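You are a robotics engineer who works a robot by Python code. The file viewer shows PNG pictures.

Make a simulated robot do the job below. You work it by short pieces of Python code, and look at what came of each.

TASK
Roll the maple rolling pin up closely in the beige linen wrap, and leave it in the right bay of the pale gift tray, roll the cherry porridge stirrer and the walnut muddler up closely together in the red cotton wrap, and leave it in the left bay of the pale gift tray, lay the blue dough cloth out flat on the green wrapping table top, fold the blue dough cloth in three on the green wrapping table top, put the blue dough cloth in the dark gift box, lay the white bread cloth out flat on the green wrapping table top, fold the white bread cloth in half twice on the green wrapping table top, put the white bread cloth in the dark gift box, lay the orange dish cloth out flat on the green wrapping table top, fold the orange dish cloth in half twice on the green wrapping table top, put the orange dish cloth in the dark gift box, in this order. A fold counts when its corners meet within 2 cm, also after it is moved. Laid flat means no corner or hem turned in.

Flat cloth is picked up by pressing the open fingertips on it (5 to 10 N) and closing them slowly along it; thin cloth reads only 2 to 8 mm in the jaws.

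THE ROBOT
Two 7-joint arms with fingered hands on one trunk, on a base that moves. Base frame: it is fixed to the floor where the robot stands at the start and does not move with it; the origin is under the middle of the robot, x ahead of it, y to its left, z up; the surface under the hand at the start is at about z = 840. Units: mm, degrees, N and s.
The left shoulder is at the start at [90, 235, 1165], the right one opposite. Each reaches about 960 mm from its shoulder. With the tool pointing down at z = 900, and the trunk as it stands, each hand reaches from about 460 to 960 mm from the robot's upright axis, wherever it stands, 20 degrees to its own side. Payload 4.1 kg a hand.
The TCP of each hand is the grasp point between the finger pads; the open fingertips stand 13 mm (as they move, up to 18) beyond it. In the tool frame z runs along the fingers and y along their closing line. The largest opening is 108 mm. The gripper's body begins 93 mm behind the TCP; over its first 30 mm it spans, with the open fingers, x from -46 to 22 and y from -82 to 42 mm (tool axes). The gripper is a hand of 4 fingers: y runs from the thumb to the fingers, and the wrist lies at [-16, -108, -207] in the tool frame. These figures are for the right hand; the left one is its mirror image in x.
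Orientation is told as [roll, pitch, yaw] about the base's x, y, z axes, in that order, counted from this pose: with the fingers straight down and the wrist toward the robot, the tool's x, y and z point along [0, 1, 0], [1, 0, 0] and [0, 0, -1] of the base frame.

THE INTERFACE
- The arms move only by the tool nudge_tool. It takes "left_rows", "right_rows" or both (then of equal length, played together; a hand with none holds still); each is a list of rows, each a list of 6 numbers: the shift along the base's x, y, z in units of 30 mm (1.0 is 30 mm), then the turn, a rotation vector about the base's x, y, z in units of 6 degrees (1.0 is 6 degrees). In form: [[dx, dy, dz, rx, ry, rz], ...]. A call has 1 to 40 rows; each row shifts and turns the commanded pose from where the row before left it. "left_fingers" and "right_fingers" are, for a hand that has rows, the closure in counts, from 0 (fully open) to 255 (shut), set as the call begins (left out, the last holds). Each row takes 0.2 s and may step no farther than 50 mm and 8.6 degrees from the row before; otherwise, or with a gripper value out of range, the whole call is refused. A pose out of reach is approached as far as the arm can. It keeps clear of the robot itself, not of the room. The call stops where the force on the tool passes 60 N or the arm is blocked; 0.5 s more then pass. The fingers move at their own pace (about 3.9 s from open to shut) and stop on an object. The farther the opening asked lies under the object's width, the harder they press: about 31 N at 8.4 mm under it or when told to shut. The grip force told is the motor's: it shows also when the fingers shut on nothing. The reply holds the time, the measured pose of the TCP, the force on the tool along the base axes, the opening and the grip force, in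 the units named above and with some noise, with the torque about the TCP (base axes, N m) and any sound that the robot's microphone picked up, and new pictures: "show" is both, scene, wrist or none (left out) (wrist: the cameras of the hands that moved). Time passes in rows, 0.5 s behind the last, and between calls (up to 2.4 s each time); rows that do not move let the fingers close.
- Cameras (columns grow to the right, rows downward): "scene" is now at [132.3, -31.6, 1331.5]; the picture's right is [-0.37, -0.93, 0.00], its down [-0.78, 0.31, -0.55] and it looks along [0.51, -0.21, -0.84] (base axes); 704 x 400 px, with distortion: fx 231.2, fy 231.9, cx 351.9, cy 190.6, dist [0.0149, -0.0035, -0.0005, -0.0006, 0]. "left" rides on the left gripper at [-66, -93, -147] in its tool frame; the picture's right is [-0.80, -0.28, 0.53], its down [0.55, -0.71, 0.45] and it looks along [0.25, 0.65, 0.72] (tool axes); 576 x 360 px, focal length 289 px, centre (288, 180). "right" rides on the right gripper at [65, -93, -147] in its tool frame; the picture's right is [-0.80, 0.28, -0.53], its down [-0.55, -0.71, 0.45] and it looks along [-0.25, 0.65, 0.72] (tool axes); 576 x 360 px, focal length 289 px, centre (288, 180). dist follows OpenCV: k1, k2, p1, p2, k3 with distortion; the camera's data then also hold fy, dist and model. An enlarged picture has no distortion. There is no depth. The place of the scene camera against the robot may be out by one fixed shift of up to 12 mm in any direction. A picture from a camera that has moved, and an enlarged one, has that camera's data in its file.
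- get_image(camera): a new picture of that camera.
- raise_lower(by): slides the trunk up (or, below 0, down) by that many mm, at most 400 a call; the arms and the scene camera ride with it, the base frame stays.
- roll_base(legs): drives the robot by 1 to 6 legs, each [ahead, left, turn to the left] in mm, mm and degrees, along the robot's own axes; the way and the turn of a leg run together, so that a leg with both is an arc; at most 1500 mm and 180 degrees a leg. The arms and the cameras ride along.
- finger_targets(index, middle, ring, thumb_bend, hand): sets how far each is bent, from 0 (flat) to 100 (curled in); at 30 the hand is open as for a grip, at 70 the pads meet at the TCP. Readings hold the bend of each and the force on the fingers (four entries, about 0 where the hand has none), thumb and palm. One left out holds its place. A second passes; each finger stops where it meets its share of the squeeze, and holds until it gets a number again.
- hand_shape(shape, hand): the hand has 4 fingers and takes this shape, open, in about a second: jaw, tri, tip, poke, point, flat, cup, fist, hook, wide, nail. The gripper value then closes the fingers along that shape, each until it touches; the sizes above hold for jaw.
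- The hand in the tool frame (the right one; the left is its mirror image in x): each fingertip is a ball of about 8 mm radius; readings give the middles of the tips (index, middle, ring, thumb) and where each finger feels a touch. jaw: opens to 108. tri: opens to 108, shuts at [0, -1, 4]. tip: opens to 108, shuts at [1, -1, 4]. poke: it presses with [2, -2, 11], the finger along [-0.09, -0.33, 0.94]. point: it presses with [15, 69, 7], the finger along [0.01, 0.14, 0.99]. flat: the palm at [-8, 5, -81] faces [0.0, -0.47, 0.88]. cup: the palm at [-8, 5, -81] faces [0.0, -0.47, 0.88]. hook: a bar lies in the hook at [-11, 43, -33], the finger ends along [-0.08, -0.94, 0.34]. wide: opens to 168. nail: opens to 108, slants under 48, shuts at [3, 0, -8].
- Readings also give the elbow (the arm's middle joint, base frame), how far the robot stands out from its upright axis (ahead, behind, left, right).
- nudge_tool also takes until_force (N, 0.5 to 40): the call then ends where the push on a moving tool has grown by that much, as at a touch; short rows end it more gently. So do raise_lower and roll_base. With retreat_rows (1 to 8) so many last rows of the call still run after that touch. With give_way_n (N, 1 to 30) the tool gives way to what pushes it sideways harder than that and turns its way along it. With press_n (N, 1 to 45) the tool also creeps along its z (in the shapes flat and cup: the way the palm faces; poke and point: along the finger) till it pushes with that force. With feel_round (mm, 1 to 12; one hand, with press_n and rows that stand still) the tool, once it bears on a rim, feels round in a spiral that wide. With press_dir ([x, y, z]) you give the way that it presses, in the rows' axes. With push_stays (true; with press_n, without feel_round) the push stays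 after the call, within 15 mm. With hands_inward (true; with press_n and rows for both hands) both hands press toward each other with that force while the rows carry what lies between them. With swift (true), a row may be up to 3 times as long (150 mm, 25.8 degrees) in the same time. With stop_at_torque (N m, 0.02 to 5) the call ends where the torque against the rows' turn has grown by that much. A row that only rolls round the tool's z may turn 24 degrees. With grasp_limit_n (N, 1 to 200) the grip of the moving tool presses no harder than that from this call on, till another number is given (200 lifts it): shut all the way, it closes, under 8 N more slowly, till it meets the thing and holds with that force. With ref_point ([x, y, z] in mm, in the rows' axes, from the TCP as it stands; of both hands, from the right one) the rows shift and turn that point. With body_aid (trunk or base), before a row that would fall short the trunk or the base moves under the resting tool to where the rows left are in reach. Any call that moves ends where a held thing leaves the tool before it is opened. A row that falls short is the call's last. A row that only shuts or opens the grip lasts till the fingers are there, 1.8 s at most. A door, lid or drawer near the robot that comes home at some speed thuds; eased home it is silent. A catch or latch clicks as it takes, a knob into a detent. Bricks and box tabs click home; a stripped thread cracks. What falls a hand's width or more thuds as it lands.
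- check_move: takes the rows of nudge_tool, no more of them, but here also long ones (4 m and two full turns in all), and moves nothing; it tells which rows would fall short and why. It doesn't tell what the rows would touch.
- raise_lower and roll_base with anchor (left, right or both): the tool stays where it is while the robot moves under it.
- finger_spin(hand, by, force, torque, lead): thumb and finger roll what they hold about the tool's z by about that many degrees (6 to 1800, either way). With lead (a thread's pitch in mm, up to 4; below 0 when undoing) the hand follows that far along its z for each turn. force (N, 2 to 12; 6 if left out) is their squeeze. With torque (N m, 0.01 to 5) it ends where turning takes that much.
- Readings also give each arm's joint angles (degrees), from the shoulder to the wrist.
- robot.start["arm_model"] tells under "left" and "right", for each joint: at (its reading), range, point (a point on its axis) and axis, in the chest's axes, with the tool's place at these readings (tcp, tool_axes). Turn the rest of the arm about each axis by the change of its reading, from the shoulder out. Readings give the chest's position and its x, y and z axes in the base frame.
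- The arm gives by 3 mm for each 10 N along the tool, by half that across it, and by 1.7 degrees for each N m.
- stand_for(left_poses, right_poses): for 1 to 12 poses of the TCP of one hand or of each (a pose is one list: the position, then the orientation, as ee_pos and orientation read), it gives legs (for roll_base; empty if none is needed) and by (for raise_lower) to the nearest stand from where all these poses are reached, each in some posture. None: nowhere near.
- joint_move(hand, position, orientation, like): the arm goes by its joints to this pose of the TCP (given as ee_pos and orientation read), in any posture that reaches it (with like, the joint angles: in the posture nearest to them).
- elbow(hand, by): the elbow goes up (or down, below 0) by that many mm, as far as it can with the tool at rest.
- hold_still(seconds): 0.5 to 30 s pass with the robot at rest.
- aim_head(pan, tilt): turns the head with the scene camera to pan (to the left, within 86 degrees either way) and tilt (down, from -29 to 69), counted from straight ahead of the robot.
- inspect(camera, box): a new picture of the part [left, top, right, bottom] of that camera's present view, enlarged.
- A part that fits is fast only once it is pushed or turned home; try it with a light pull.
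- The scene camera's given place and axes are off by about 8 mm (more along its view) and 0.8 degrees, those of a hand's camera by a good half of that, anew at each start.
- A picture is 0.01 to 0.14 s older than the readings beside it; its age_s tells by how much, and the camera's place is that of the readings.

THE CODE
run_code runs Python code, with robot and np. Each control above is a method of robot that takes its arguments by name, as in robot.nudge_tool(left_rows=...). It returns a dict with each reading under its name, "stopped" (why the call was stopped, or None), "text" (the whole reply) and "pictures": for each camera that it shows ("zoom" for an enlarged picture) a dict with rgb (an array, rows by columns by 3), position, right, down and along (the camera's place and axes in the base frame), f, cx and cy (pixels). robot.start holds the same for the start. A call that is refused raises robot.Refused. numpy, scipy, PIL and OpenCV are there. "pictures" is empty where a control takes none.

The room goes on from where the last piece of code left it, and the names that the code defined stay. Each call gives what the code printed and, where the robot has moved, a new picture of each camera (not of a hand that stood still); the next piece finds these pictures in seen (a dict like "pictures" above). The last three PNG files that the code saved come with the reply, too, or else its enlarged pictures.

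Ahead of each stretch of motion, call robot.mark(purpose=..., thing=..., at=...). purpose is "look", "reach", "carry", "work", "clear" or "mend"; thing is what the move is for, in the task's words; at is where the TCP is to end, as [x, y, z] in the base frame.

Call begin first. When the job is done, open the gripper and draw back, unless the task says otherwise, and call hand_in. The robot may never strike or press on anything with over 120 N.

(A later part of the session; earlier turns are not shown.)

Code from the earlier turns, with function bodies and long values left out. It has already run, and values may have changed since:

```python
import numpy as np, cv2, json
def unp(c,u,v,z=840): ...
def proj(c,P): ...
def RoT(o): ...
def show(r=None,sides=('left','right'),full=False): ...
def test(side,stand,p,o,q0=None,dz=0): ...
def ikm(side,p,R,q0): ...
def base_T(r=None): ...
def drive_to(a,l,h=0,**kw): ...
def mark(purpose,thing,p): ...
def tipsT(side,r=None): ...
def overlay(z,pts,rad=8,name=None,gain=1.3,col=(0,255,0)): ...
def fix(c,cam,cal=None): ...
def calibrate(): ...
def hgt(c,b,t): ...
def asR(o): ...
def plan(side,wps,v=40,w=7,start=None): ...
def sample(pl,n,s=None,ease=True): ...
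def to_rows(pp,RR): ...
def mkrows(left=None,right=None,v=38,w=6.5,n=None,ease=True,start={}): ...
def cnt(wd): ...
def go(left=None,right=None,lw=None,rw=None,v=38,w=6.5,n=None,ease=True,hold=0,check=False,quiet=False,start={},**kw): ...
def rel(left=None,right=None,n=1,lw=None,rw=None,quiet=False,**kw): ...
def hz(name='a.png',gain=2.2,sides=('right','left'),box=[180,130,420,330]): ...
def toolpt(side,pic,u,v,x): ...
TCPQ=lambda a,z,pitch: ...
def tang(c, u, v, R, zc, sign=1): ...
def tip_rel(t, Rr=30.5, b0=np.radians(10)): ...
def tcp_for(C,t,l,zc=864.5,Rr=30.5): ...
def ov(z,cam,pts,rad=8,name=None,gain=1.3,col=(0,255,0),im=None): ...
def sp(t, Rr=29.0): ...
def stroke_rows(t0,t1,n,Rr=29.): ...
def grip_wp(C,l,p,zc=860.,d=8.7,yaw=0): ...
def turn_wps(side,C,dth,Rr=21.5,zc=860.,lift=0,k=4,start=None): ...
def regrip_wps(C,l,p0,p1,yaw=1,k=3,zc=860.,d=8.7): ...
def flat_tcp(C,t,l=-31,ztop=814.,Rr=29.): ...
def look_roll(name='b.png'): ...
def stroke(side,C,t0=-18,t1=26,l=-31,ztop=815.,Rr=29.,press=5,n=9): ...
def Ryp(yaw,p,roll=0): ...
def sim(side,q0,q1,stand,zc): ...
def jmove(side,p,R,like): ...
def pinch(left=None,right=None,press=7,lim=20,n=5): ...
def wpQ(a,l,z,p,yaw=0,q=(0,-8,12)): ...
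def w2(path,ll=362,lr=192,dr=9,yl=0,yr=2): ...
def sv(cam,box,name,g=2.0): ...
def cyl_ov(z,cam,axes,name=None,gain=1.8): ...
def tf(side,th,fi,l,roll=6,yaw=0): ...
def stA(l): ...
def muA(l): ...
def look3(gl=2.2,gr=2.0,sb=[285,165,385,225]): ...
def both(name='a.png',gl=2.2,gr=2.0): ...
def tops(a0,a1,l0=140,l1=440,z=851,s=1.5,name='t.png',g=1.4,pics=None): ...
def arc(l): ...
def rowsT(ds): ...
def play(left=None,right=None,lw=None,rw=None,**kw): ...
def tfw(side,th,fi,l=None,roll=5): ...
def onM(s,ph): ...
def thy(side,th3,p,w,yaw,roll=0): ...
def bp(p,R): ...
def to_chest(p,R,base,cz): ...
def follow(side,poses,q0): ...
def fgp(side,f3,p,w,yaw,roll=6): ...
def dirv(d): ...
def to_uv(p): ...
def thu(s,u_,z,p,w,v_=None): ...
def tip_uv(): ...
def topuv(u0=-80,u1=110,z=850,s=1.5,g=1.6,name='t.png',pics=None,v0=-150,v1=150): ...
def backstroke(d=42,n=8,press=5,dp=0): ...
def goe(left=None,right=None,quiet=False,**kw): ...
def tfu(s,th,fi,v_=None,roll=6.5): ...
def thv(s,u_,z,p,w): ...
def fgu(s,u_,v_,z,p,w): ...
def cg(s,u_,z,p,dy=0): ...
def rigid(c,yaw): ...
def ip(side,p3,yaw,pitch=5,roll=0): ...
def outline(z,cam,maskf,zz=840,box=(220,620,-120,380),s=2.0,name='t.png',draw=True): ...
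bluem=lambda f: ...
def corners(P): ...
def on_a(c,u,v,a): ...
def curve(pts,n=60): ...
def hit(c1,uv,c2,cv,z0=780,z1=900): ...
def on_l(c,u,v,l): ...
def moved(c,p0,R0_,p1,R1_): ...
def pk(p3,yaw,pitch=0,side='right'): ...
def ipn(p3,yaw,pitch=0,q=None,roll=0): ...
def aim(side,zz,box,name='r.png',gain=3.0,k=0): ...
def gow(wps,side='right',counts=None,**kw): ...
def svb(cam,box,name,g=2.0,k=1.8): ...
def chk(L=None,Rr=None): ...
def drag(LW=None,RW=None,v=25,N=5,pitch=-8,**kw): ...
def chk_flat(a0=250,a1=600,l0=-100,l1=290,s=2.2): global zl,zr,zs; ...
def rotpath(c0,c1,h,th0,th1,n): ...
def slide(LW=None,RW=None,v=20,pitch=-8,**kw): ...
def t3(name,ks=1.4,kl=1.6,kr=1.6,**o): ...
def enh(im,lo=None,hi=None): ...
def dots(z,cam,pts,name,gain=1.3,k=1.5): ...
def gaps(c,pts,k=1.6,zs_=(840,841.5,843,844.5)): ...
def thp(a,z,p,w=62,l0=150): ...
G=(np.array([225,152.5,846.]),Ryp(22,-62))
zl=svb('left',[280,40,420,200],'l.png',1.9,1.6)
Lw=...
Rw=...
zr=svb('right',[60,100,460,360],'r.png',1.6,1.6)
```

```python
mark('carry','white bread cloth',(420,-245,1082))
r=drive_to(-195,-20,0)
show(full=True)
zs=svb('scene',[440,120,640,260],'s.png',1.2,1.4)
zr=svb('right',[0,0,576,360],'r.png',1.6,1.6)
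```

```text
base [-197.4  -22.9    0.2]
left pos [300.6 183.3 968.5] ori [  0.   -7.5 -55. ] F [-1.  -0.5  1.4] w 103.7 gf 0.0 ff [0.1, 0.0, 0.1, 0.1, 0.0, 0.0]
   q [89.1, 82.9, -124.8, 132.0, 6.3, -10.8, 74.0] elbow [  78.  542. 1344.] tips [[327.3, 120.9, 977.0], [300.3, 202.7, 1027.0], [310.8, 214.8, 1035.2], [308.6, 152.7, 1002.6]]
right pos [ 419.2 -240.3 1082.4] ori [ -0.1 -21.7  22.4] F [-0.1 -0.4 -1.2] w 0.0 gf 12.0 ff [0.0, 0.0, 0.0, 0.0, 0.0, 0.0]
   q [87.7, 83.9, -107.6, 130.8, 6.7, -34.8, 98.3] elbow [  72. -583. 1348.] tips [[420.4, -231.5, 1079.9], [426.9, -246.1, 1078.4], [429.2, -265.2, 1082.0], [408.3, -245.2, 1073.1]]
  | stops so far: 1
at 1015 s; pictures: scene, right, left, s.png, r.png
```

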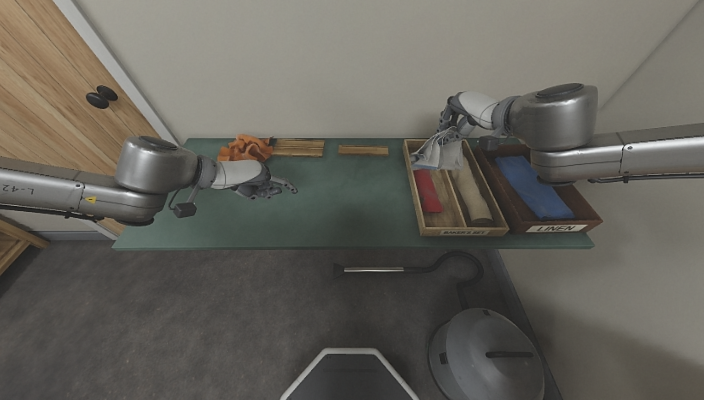

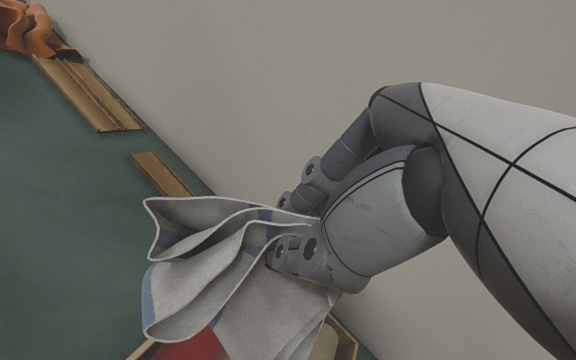

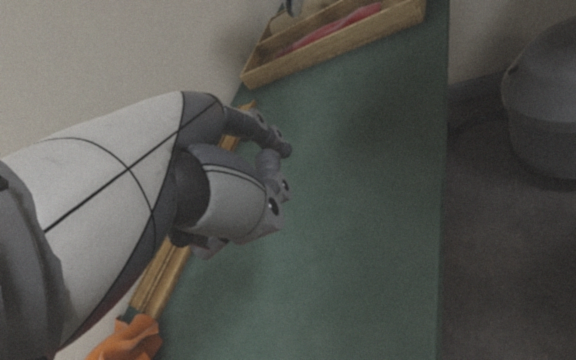

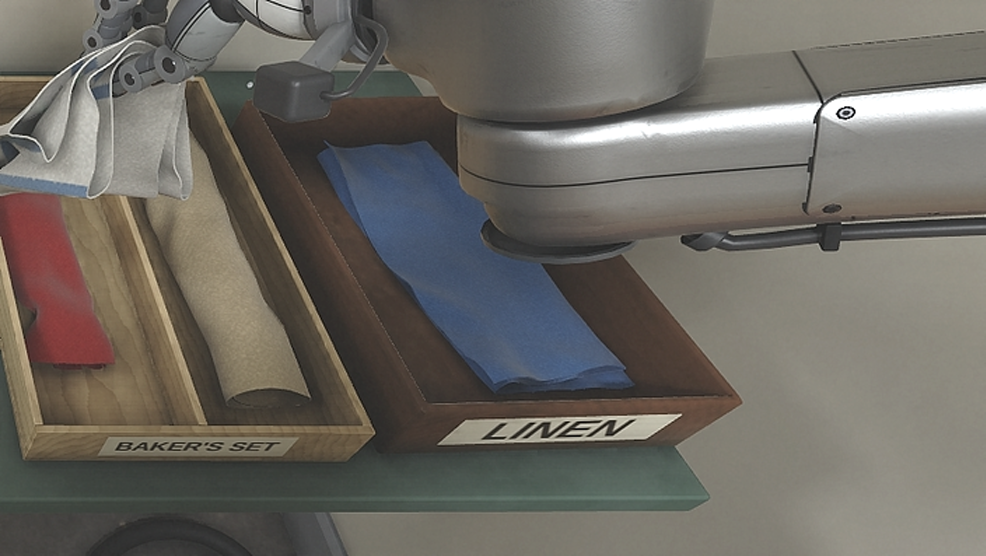

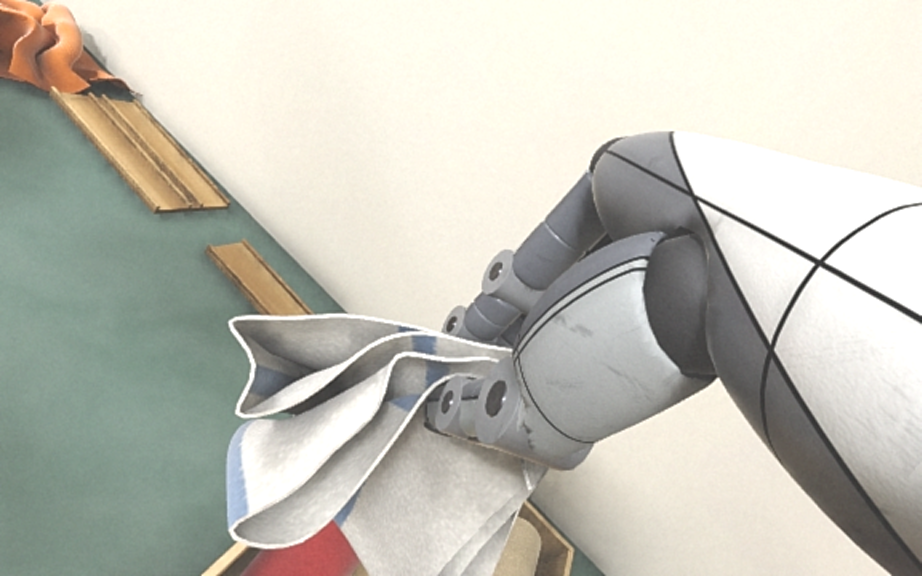

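```python
cs=fix(zs,'scene')
for n,uv in dict(nl_in=(426,404),nr_in=(728,394),nl_out=(417,412),nr_out=(742,402),fl_out=(248,103),fl_in=(262,108),rwall=(625,258)).items():
    print(n,unp(cs,uv[0]/1.4,uv[1]/1.4,897).round(1))
for n,uv in dict(b_nl=(495,392),b_nr=(634,386),b_fl=(318,155),b_fr=(428,141),b_ml=(412,295)).items():
    print(n,unp(cs,uv[0]/1.4,uv[1]/1.4,849).round(1))
zs=svb('scene',[400,115,480,185],'s.png',1.2,1.4); cs=fix(zs,'scene'); cr=fix(zr,'right')
```

```text
nl_in [ 288.6 -479.4  897. ]
nr_in [ 297.1 -689.5  897. ]
nl_out [ 282.4 -470.5  897. ]
nr_out [ 290.8 -694.8  897. ]
fl_out [ 597.9 -464.5  897. ]
fl_in [ 591.2 -474.5  897. ]
rwall [ 418.7 -692.   897. ]
b_nl [ 328.5 -576.8  849. ]
b_nr [ 334.1 -683.7  849. ]
b_fl [ 582.7 -543.9  849. ]
b_fr [ 602.1 -653.9  849. ]
b_ml [ 419.9 -556.5  849. ]
at 1015 s; pictures: s.png
```

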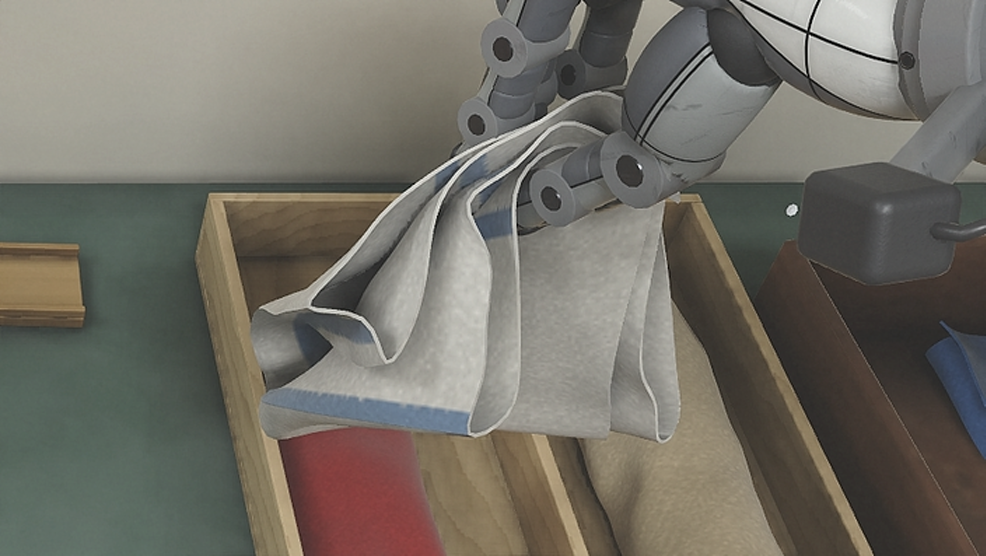

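```python
show(full=True); print(base_T())
t3('base spine corner',s=(474,433),r=(233,535))
t3('flap spine a',s=(311,304),r=(232,320))
t3('flap spine b',s=(388,362),r=(241,414))
t3('spine far',s=(264,404),r=(245,424))
# bottom features: assume 135 mm from the pinch
pin=np.array([417,-241,1075.])
for n,uv in dict(bot_hem1=(607,437),bot_hem2=(662,442),bot_left=(275,438),bulb=(256,330)).items():
    print(n,[unp(cs,uv[0]/1.4,uv[1]/1.4,z).round(0).tolist()+[round(float(np.linalg.norm(unp(cs,uv[0]/1.4,uv[1]/1.4,z)-pin)))] for z in (930,945,960,975)])
zl=svb('left',[230,0,400,100],'l.png',2.0,1.6)
zr=svb('right',[100,180,400,360],'r.png',1.6,1.6)
```

```text
left pos [300.6 183.3 968.5] ori [  0.   -7.5 -55. ] F [-1.  -0.5  1.4] w 103.7 gf 0.0 ff [0.1, 0.0, 0.1, 0.1, 0.0, 0.0]
   q [89.1, 82.9, -124.8, 132.0, 6.3, -10.8, 74.0] elbow [  78.  542. 1344.] tips [[327.3, 120.9, 977.0], [300.3, 202.7, 1027.0], [310.8, 214.8, 1035.2], [308.6, 152.7, 1002.6]]
right pos [ 419.2 -240.3 1082.4] ori [ -0.1 -21.7  22.4] F [-0.1 -0.4 -1.2] w 0.0 gf 12.0 ff [0.0, 0.0, 0.0, 0.0, 0.0, 0.0]
   q [87.7, 83.9, -107.6, 130.8, 6.7, -34.8, 98.3] elbow [  72. -583. 1348.] tips [[420.4, -231.5, 1079.9], [426.9, -246.1, 1078.4], [429.2, -265.2, 1082.0], [408.3, -245.2, 1073.1]]
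  | stops so far: 1
(np.float64(-197.44227789037777), np.float64(-22.883987883645627), np.float64(0.1999999999999993))
base spine corner [ 343.2 -223.8 1039.9] [[-0.2, -0.2], [-0.1, 0.3]]
flap spine a [ 370.8 -174.7 1065.9] [[-0.1, -1.0], [-0.6, 0.6]]
flap spine b [ 360.9 -198.8 1052. ] [[-0.3, -0.9], [-0.5, 0.8]]
spine far [ 411.5 -184.7  982.4] [[0.5, 1.5], [0.6, -0.9]]
bot_hem1 [[448.0, -331.0, 930.0, 173], [434.0, -321.0, 945.0, 154], [419.0, -312.0, 960.0, 135], [405.0, -303.0, 975.0, 118]]
bot_hem2 [[446.0, -351.0, 930.0, 184], [431.0, -341.0, 945.0, 165], [417.0, -331.0, 960.0, 146], [402.0, -321.0, 975.0, 129]]
bot_left [[447.0, -205.0, 930.0, 152], [433.0, -200.0, 945.0, 137], [418.0, -194.0, 960.0, 124], [404.0, -188.0, 975.0, 114]]
bulb [[507.0, -207.0, 930.0, 174], [490.0, -202.0, 945.0, 154], [474.0, -196.0, 960.0, 136], [458.0, -191.0, 975.0, 119]]
at 1015 s; pictures: l.png, r.png
```

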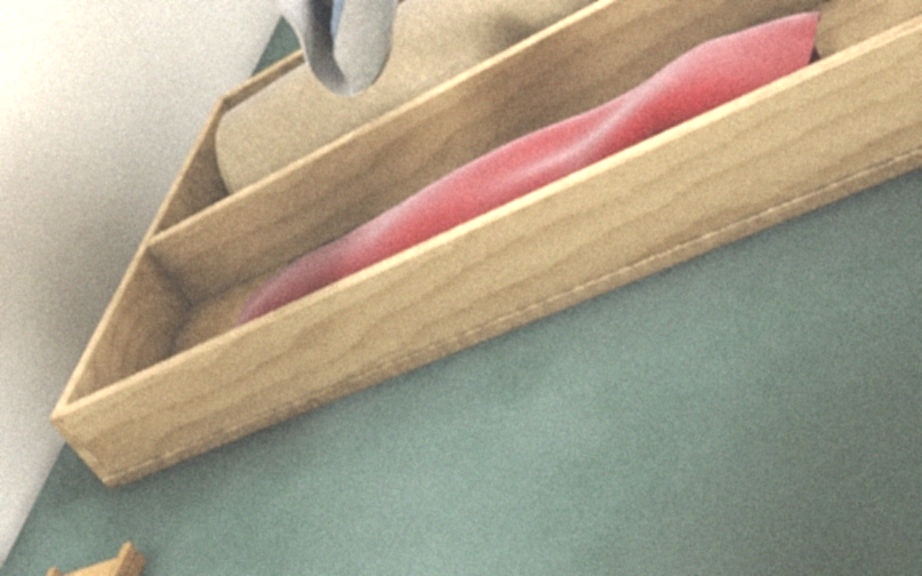

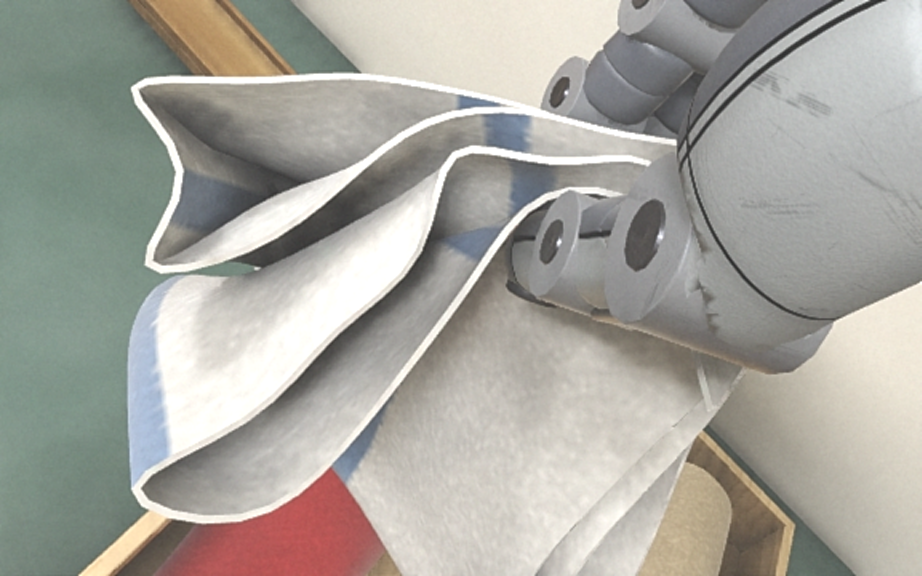

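```python
def Pz(a,l,z,p,y=22): return (np.array([a,l,z],float),Ryp(y,p))
A1=[Pz(490,-420,1078,-22),Pz(553,-560,1065,-22),Pz(556,-566,1040,-22)]
A2=[Pz(556,-566,988,-22),Pz(541,-570,968,-25),Pz(516,-577,941,-29),Pz(489,-586,912,-33),Pz(466,-595,887,-36),Pz(448,-602,869,-36)]
chk(None,A1+A2)
```

```text
every row is in reach
at 1015 s; pictures: scene
```

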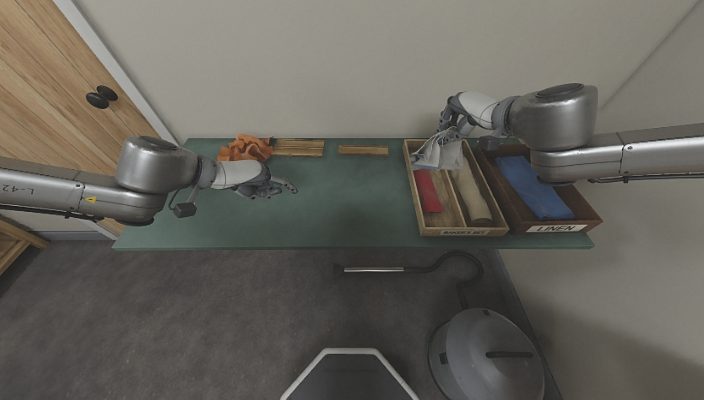

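```python
z=svb('scene',[440,0,704,400],'s.png',1.2,1.0); c=fix(z,'scene'); print(z['rgb'].shape)
full=fix(robot.get_image(camera='scene')['pictures']['scene'],'scene')
for uv in [(503,252),(520,290),(568,395)]: print(unp(full,*uv,0).round(), unp(full,*uv,80).round())
for uv in [(600,108),(650,55),(698,3)]: print(on_a(full,*uv,711).round())
```

```text
(397, 704, 3)
[  609. -1017.    -0.] [ 573. -961.   80.]
[  373. -1019.    -0.] [ 350. -963.   80.]
[  -89. -1028.    -0.] [ -86. -972.   80.]
[ 711. -903.  974.]
[ 711. -907. 1147.]
[ 711. -908. 1270.]
at 1015 s; pictures: s.png
```

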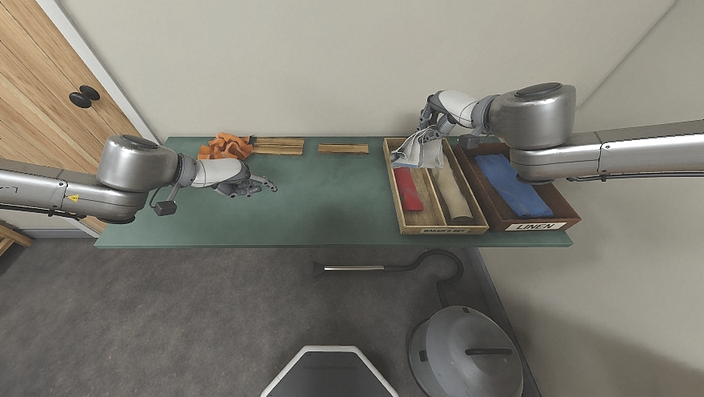

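```python
mark('carry','white bread cloth',A2[-1][0])
r=go(right=A1+[Pz(556,-566,1005,-22)],v=26,hold=2)
show(sides=['right'],full=True)
zs=svb('scene',[460,115,580,215],'s.png',1.4,1.4); cs=fix(zs,'scene')
zr=svb('right',[0,60,480,360],'r.png',1.7,1.6); cr=fix(zr,'right')
```

```text
right pos [ 556.4 -565.7 1005.4] ori [ -0.2 -22.1  22. ] F [ 0.5 -1.7 -0.4] w 0.0 gf 12.1 ff [0.0, 0.0, 0.0, 0.1, 0.0, 0.1]
  | right joints allow a turn about the tool's z of: [170.0, -40.0]
  | stops so far: 1
right pos [ 556.4 -565.7 1005.4] ori [ -0.2 -22.1  22. ] F [ 0.5 -1.7 -0.4] w 0.0 gf 12.1 ff [0.0, 0.0, 0.0, 0.1, 0.0, 0.1]
   q [66.6, 79.9, -99.7, 68.2, 18.7, 22.8, 78.2] elbow [  76. -592. 1272.] tips [[557.7, -556.8, 1002.9], [564.2, -571.5, 1001.4], [566.3, -590.6, 1005.0], [545.6, -570.4, 996.1]]
  | right joints allow a turn about the tool's z of: [170.0, -40.0]
  | stops so far: 1
at 1020 s; pictures: scene, right, s.png, r.png
```

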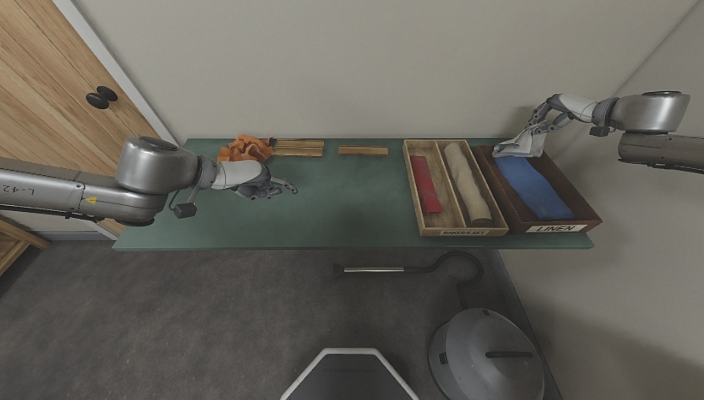

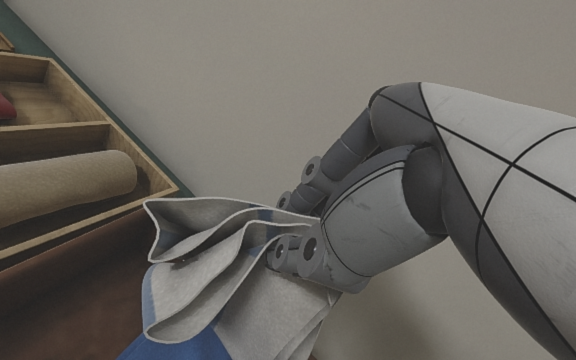

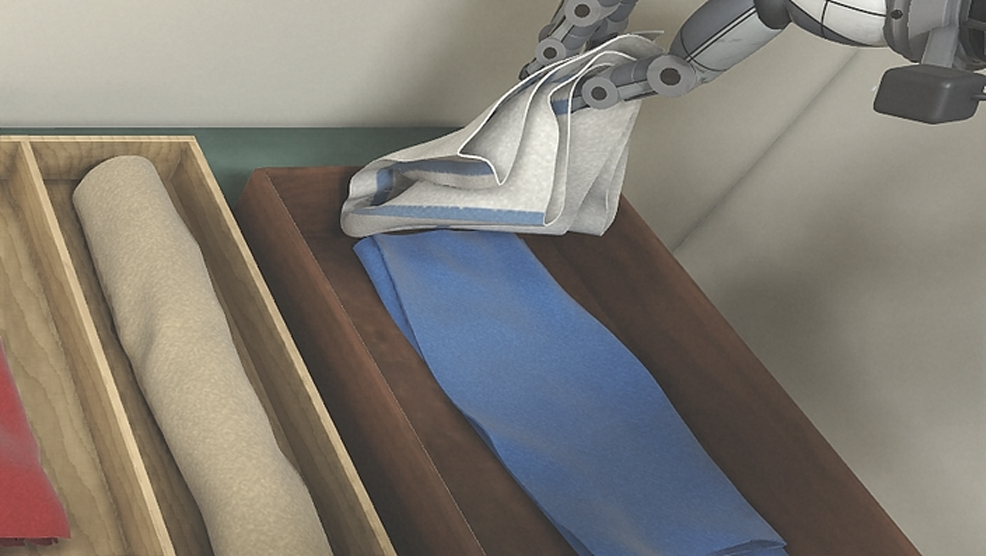

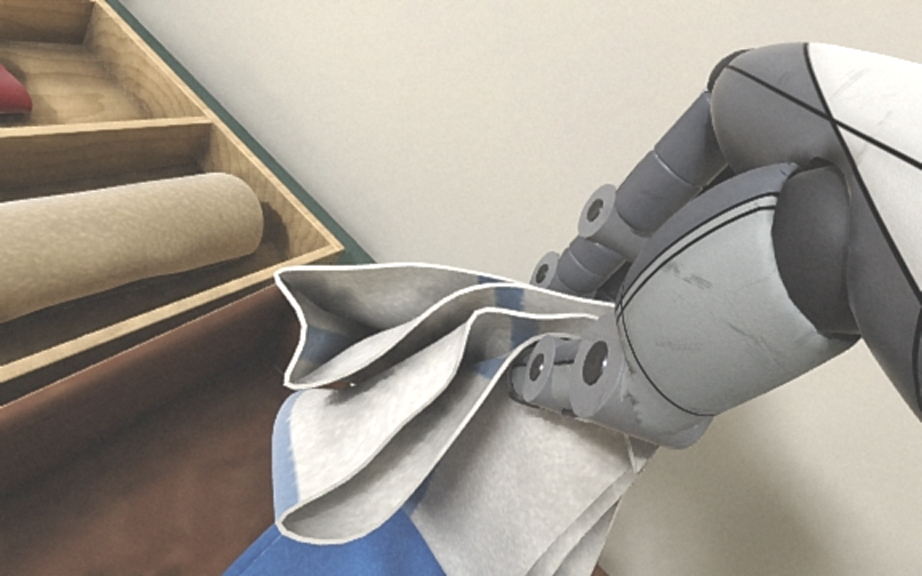

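```python
A2=[Pz(550,-567,987,-22),Pz(538,-570,967,-25),Pz(514,-577,940,-29),Pz(488,-586,914,-33)]
r=go(right=A2,v=13,hold=1)
zs=svb('scene',[465,130,575,220],'s.png',1.4,1.4); cs=fix(zs,'scene')
zr=svb('right',[0,60,480,360],'r.png',1.7,1.6); cr=fix(zr,'right')
```

```text
right pos [ 487.1 -586.5  913.6] ori [  0.5 -32.9  21.8] F [ 0.2 -1.5 -0.1] w 0.0 gf 12.0 ff [0.1, 0.0, 0.0, 0.0, 0.0, 0.0]
  | right joints allow a turn about the tool's z of: [220.0, -60.0]
  | stops so far: 1
at 1023 s; pictures: scene, right, s.png, r.png
```

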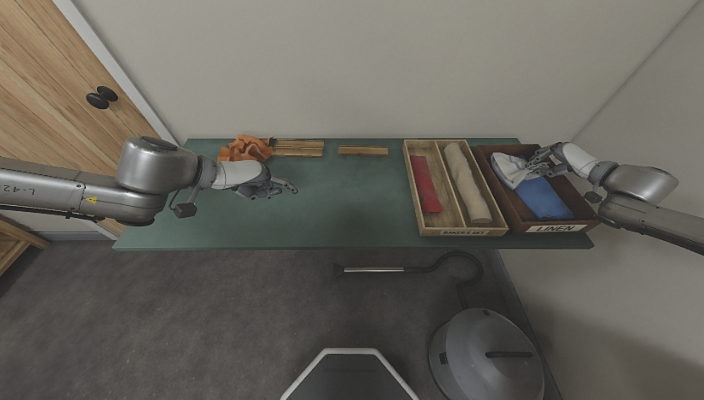

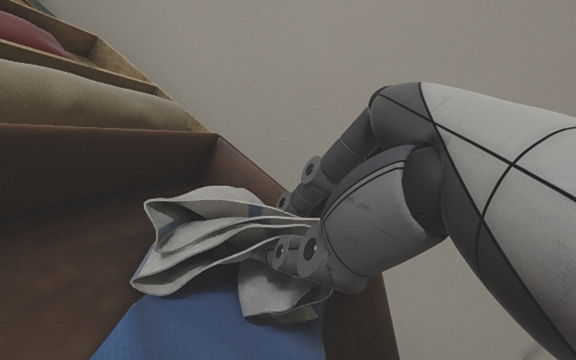

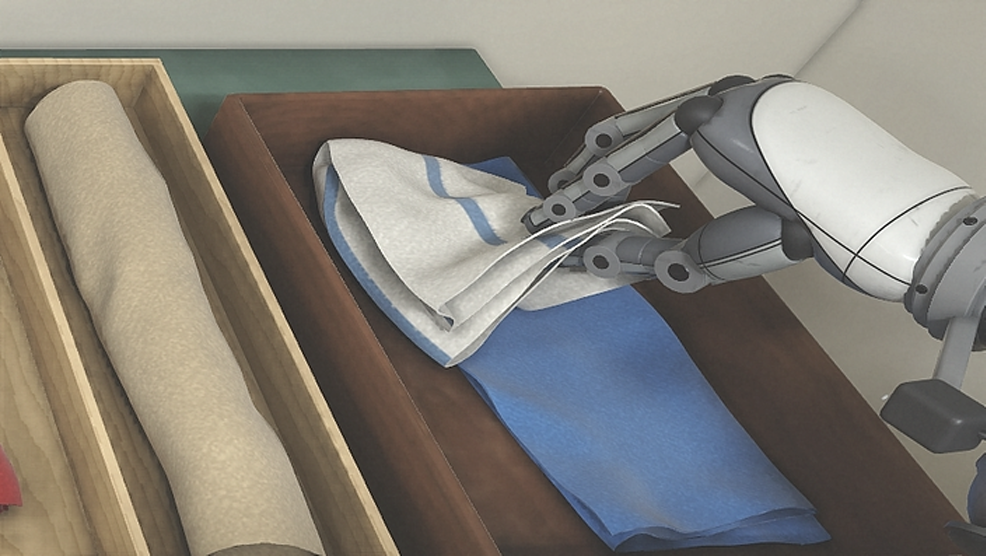

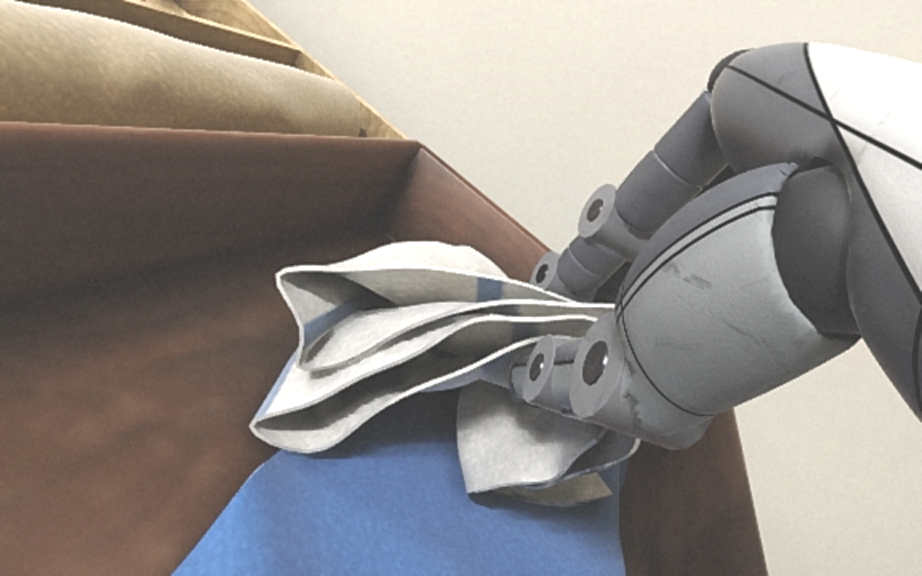

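```python
zs=svb('scene',[505,150,555,190],'s.png',1.5,1.4); cs=fix(zs,'scene')
zr=svb('right',[220,215,380,335],'r.png',2.0,1.6); cr=fix(zr,'right')
```

```text
at 1023 s; pictures: s.png, r.png
```

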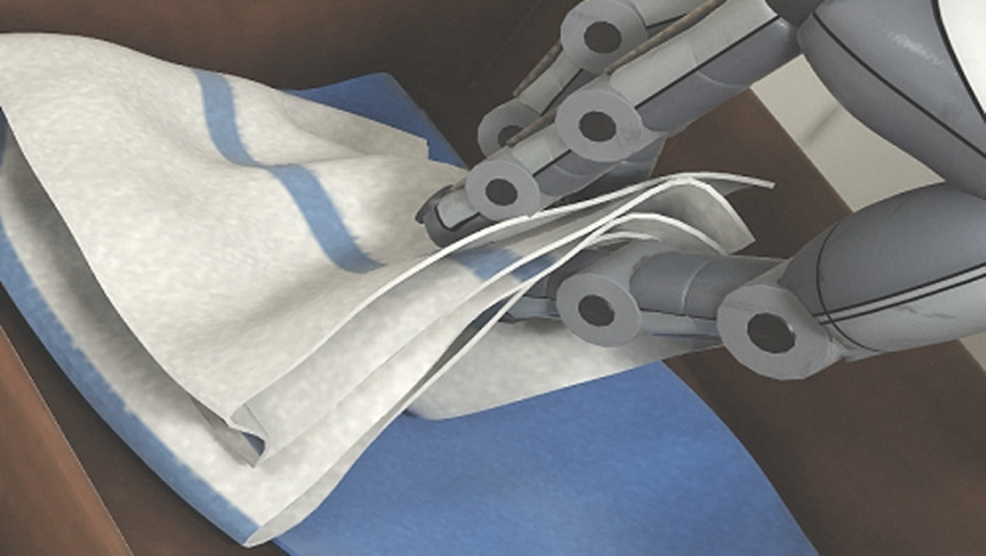

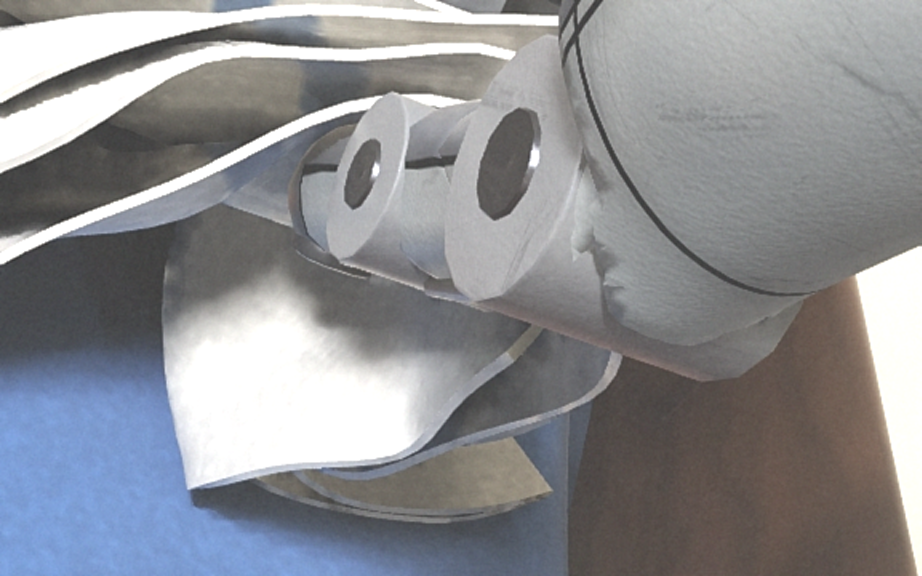

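```python
t3('kink',s=(425,418),r=(192,490))
for n,uv in dict(kink=(192,492),tip=(550,492),mid=(410,520),k2=(515,438)).items(): print(n,[unp(cr,uv[0]/1.6,uv[1]/1.6,z).round(0).tolist() for z in (850,860,870)])
for n,uv in dict(far=(428,140),far2=(428,158),blue=(388,73),edge=(660,360)).items(): print(n,[unp(cs,uv[0]/1.4,uv[1]/1.4,z).round(0).tolist() for z in (850,860,870)])
t3('base spine corner',s=(252,545),r=tuple(proj(cr,unp(cs,252/1.4,545/1.4,870))*1.6))
```

```text
kink [ 474.2 -598.2  856.7] [[-0.0, 0.1], [0.1, -0.1]]
kink [[482.0, -599.0, 850.0], [470.0, -598.0, 860.0], [458.0, -597.0, 870.0]]
tip [[542.0, -650.0, 850.0], [525.0, -645.0, 860.0], [509.0, -640.0, 870.0]]
mid [[510.0, -629.0, 850.0], [495.0, -625.0, 860.0], [481.0, -622.0, 870.0]]
k2 [[548.0, -641.0, 850.0], [531.0, -637.0, 860.0], [514.0, -633.0, 870.0]]
far [[577.0, -651.0, 850.0], [566.0, -640.0, 860.0], [556.0, -629.0, 870.0]]
far2 [[570.0, -648.0, 850.0], [560.0, -637.0, 860.0], [549.0, -626.0, 870.0]]
blue [[602.0, -652.0, 850.0], [591.0, -642.0, 860.0], [580.0, -631.0, 870.0]]
edge [[499.0, -672.0, 850.0], [490.0, -660.0, 860.0], [481.0, -649.0, 870.0]]
base spine corner [ 423.9 -527.8  870. ] [[-0.0, 0.0], [0.0, -0.0]]
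at 1023 s; pictures: none, as the robot has not moved
```

```python
r=go(right=[Pz(470,-592,917,-35),Pz(452,-598,915,-38)],v=9,hold=1)
zs=svb('scene',[480,140,570,215],'s.png',1.4,1.4); cs=fix(zs,'scene')
zr=svb('right',[100,140,420,340],'r.png',1.8,1.6); cr=fix(zr,'right')
```

```text
right pos [ 452.5 -598.3  915.2] ori [ -0.3 -37.9  22.3] F [ 0.4 -0.7 -0.8] w 0.0 gf 12.0 ff [0.1, 0.1, 0.0, 0.0, 0.0, 0.0]
  | right joints allow a turn about the tool's z of: [250.0, -280.0]
  | stops so far: 1
at 1025 s; pictures: scene, right, s.png, r.png
```

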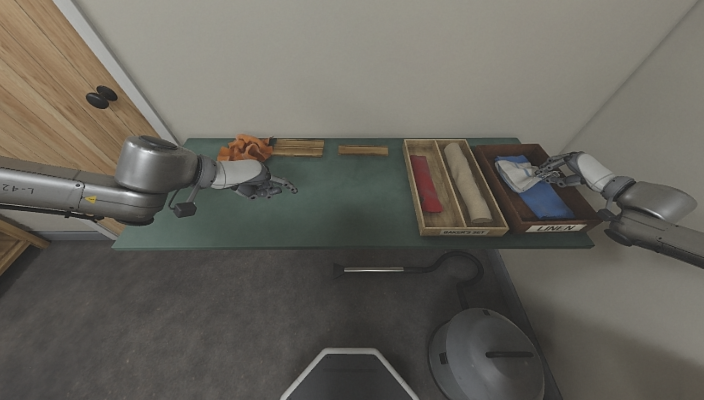

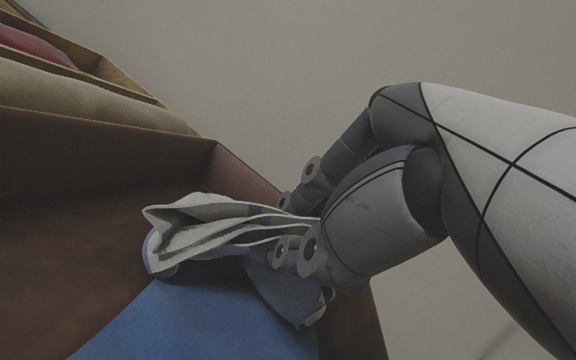

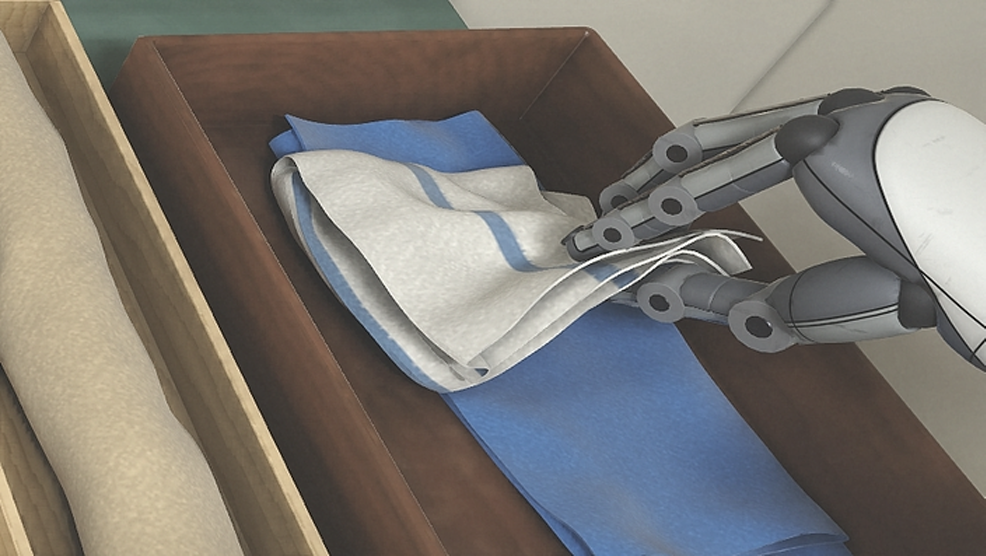

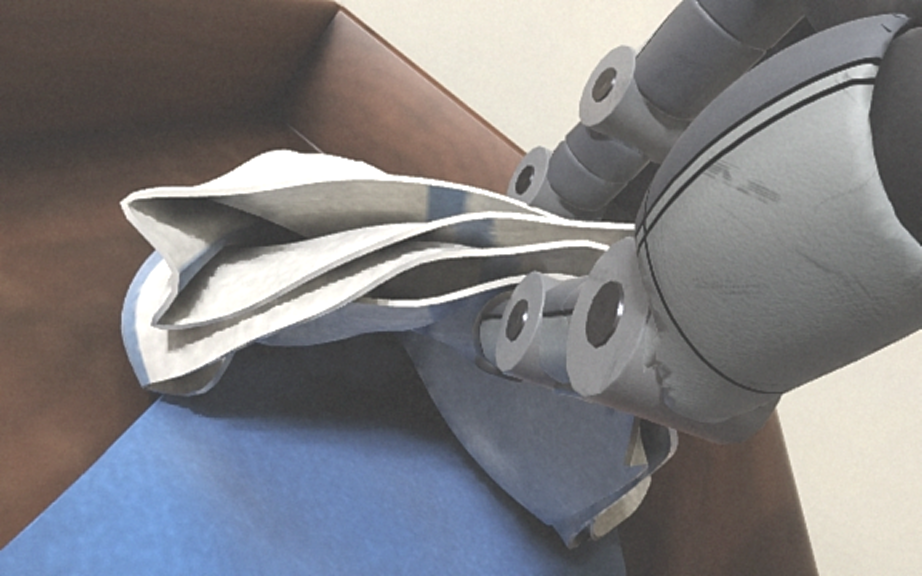

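```python
mark('carry','white bread cloth',(428,-603,873))
r=go(right=[Pz(440,-600,897,-38),Pz(428,-603,873,-37)],v=9,hold=1)
show(sides=['right'],full=True)
zs=svb('scene',[485,145,575,220],'s.png',1.4,1.4); cs=fix(zs,'scene')
zr=svb('right',[100,140,420,340],'r.png',1.8,1.6); cr=fix(zr,'right')
```

```text
right pos [ 428.  -602.5  873.5] ori [  0.  -37.4  22.1] F [ 1.5 -1.8  0.4] w 0.0 gf 11.6 ff [0.0, 0.1, 0.0, 0.1, 0.0, 0.1]
  | right joints allow a turn about the tool's z of: [250.0, -270.0]
  | stops so far: 1
right pos [ 428.  -602.5  873.5] ori [  0.  -37.4  22.1] F [ 1.5 -1.8  0.4] w 0.0 gf 11.6 ff [0.0, 0.1, 0.0, 0.1, 0.0, 0.1]
   q [15.5, 78.0, -53.5, 78.5, 42.7, 30.0, 32.6] elbow [ -48. -624. 1152.] tips [[429.7, -593.5, 872.3], [436.5, -608.0, 870.9], [438.0, -627.3, 873.0], [419.8, -606.1, 861.4]]
  | right joints allow a turn about the tool's z of: [250.0, -270.0]
  | stops so far: 1
at 1027 s; pictures: scene, right, s.png, r.png
```

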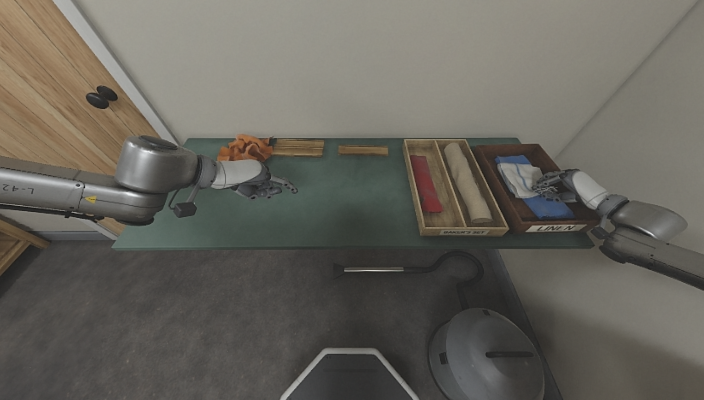

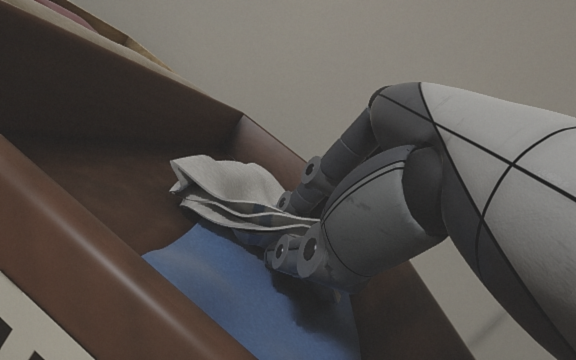

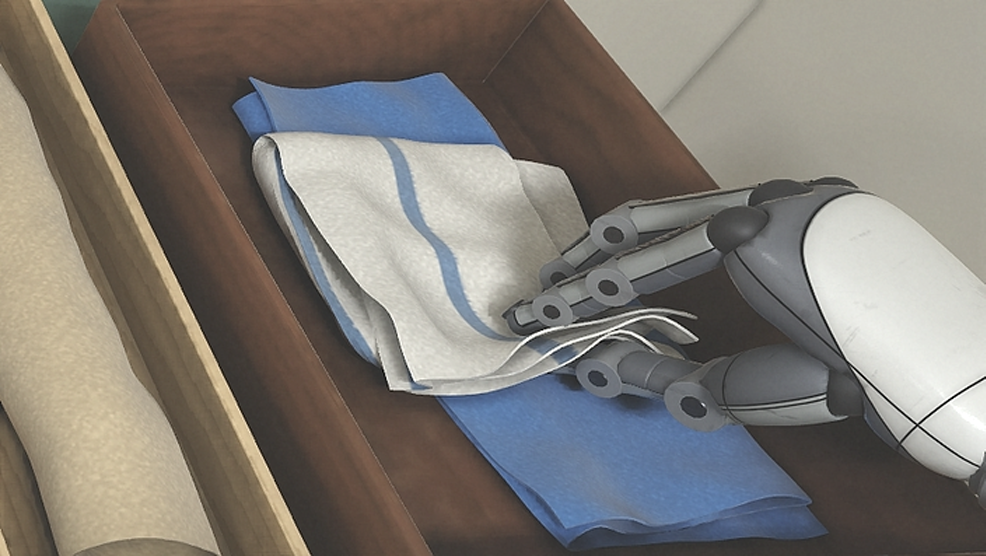

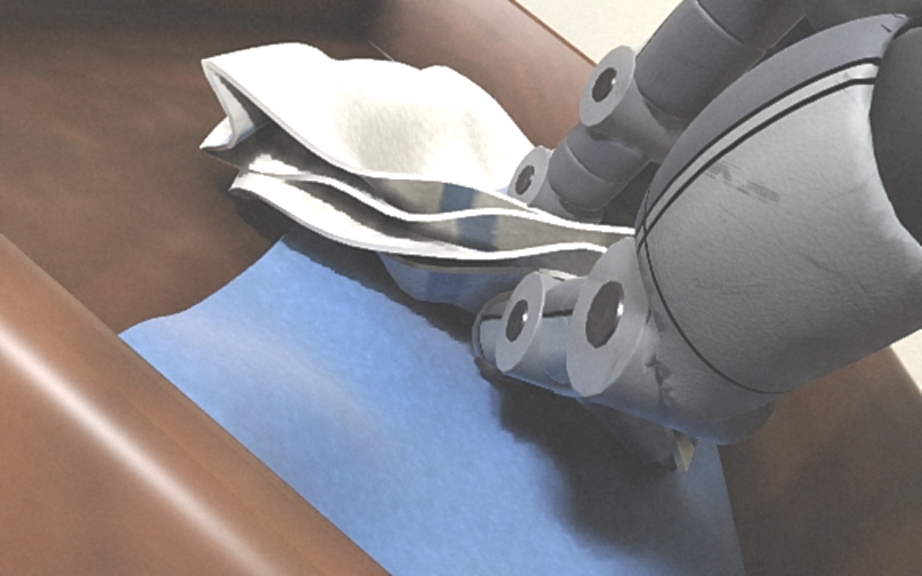

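```python
E1=thy('right',(379,-606,864),-37,45,22); print(E1[0])
mark('clear','white bread cloth',(395,-575,960))
r=go(right=[E1],rw=45,n=9,ease=False,quiet=True); print(r['stopped'])
r=goe(right=[Pz(396,-596,905,-35),Pz(395,-575,960,-28)],v=16,hold=1)
zs=svb('scene',[485,145,575,220],'s.png',1.4,1.4); cs=fix(zs,'scene')
zr=svb('right',[60,140,420,360],'r.png',1.8,1.6); cr=fix(zr,'right')
```

```text
[ 399.79144279 -595.44264236  885.01280815]
None
right pos [ 395.4 -575.4  961.2] ori [ -0.2 -28.   21.5] F [ 0.4 -1.2  0.1] w 44.7 gf 0.0 ff [0.1, 0.0, 0.1, 0.0, 0.1, 0.1]
  | right joints allow a turn about the tool's z of: [0.0, -310.0]
  | stops so far: 1
at 1031 s; pictures: scene, right, s.png, r.png
```

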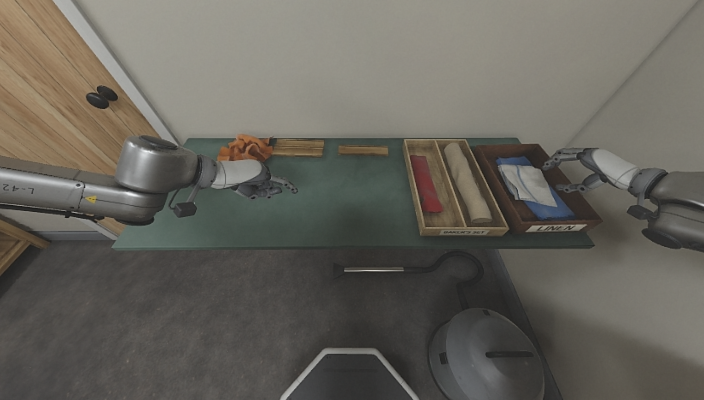

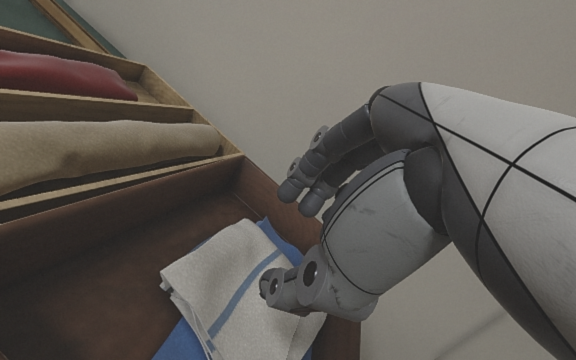

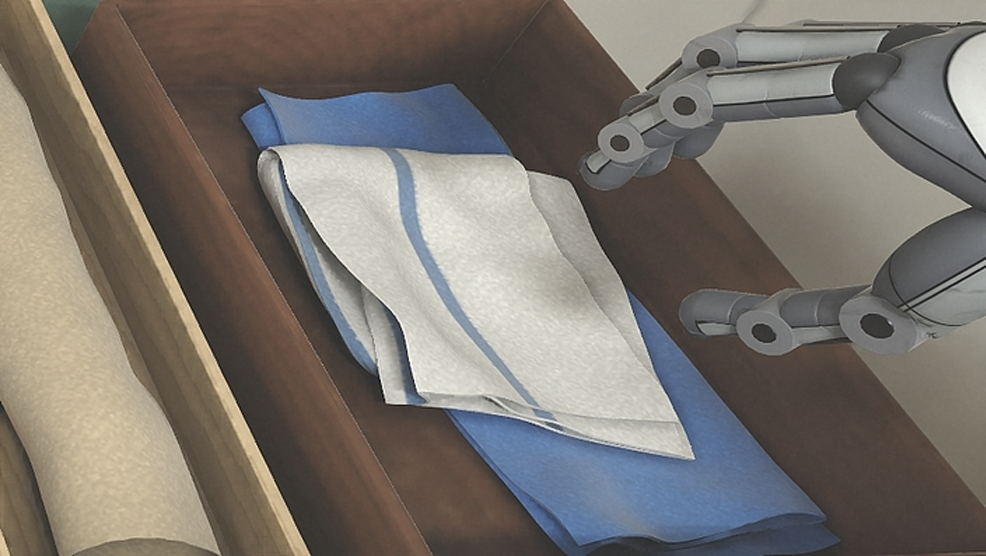

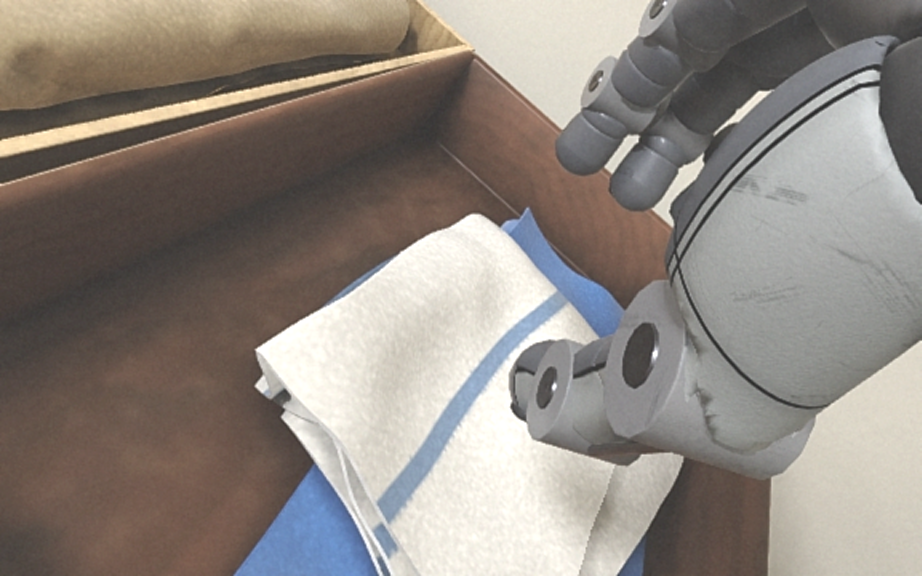

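```python
za=svb('scene',[540,192,566,214],'a.png',1.4,1.4); ca=fix(za,'scene')
zb=svb('scene',[530,205,580,225],'b.png',1.6,1.4); cb=fix(zb,'scene')
zc=svb('scene',[490,150,535,172],'c.png',1.6,1.4); cc=fix(zc,'scene')
```

```text
at 1031 s; pictures: a.png, b.png, c.png
```

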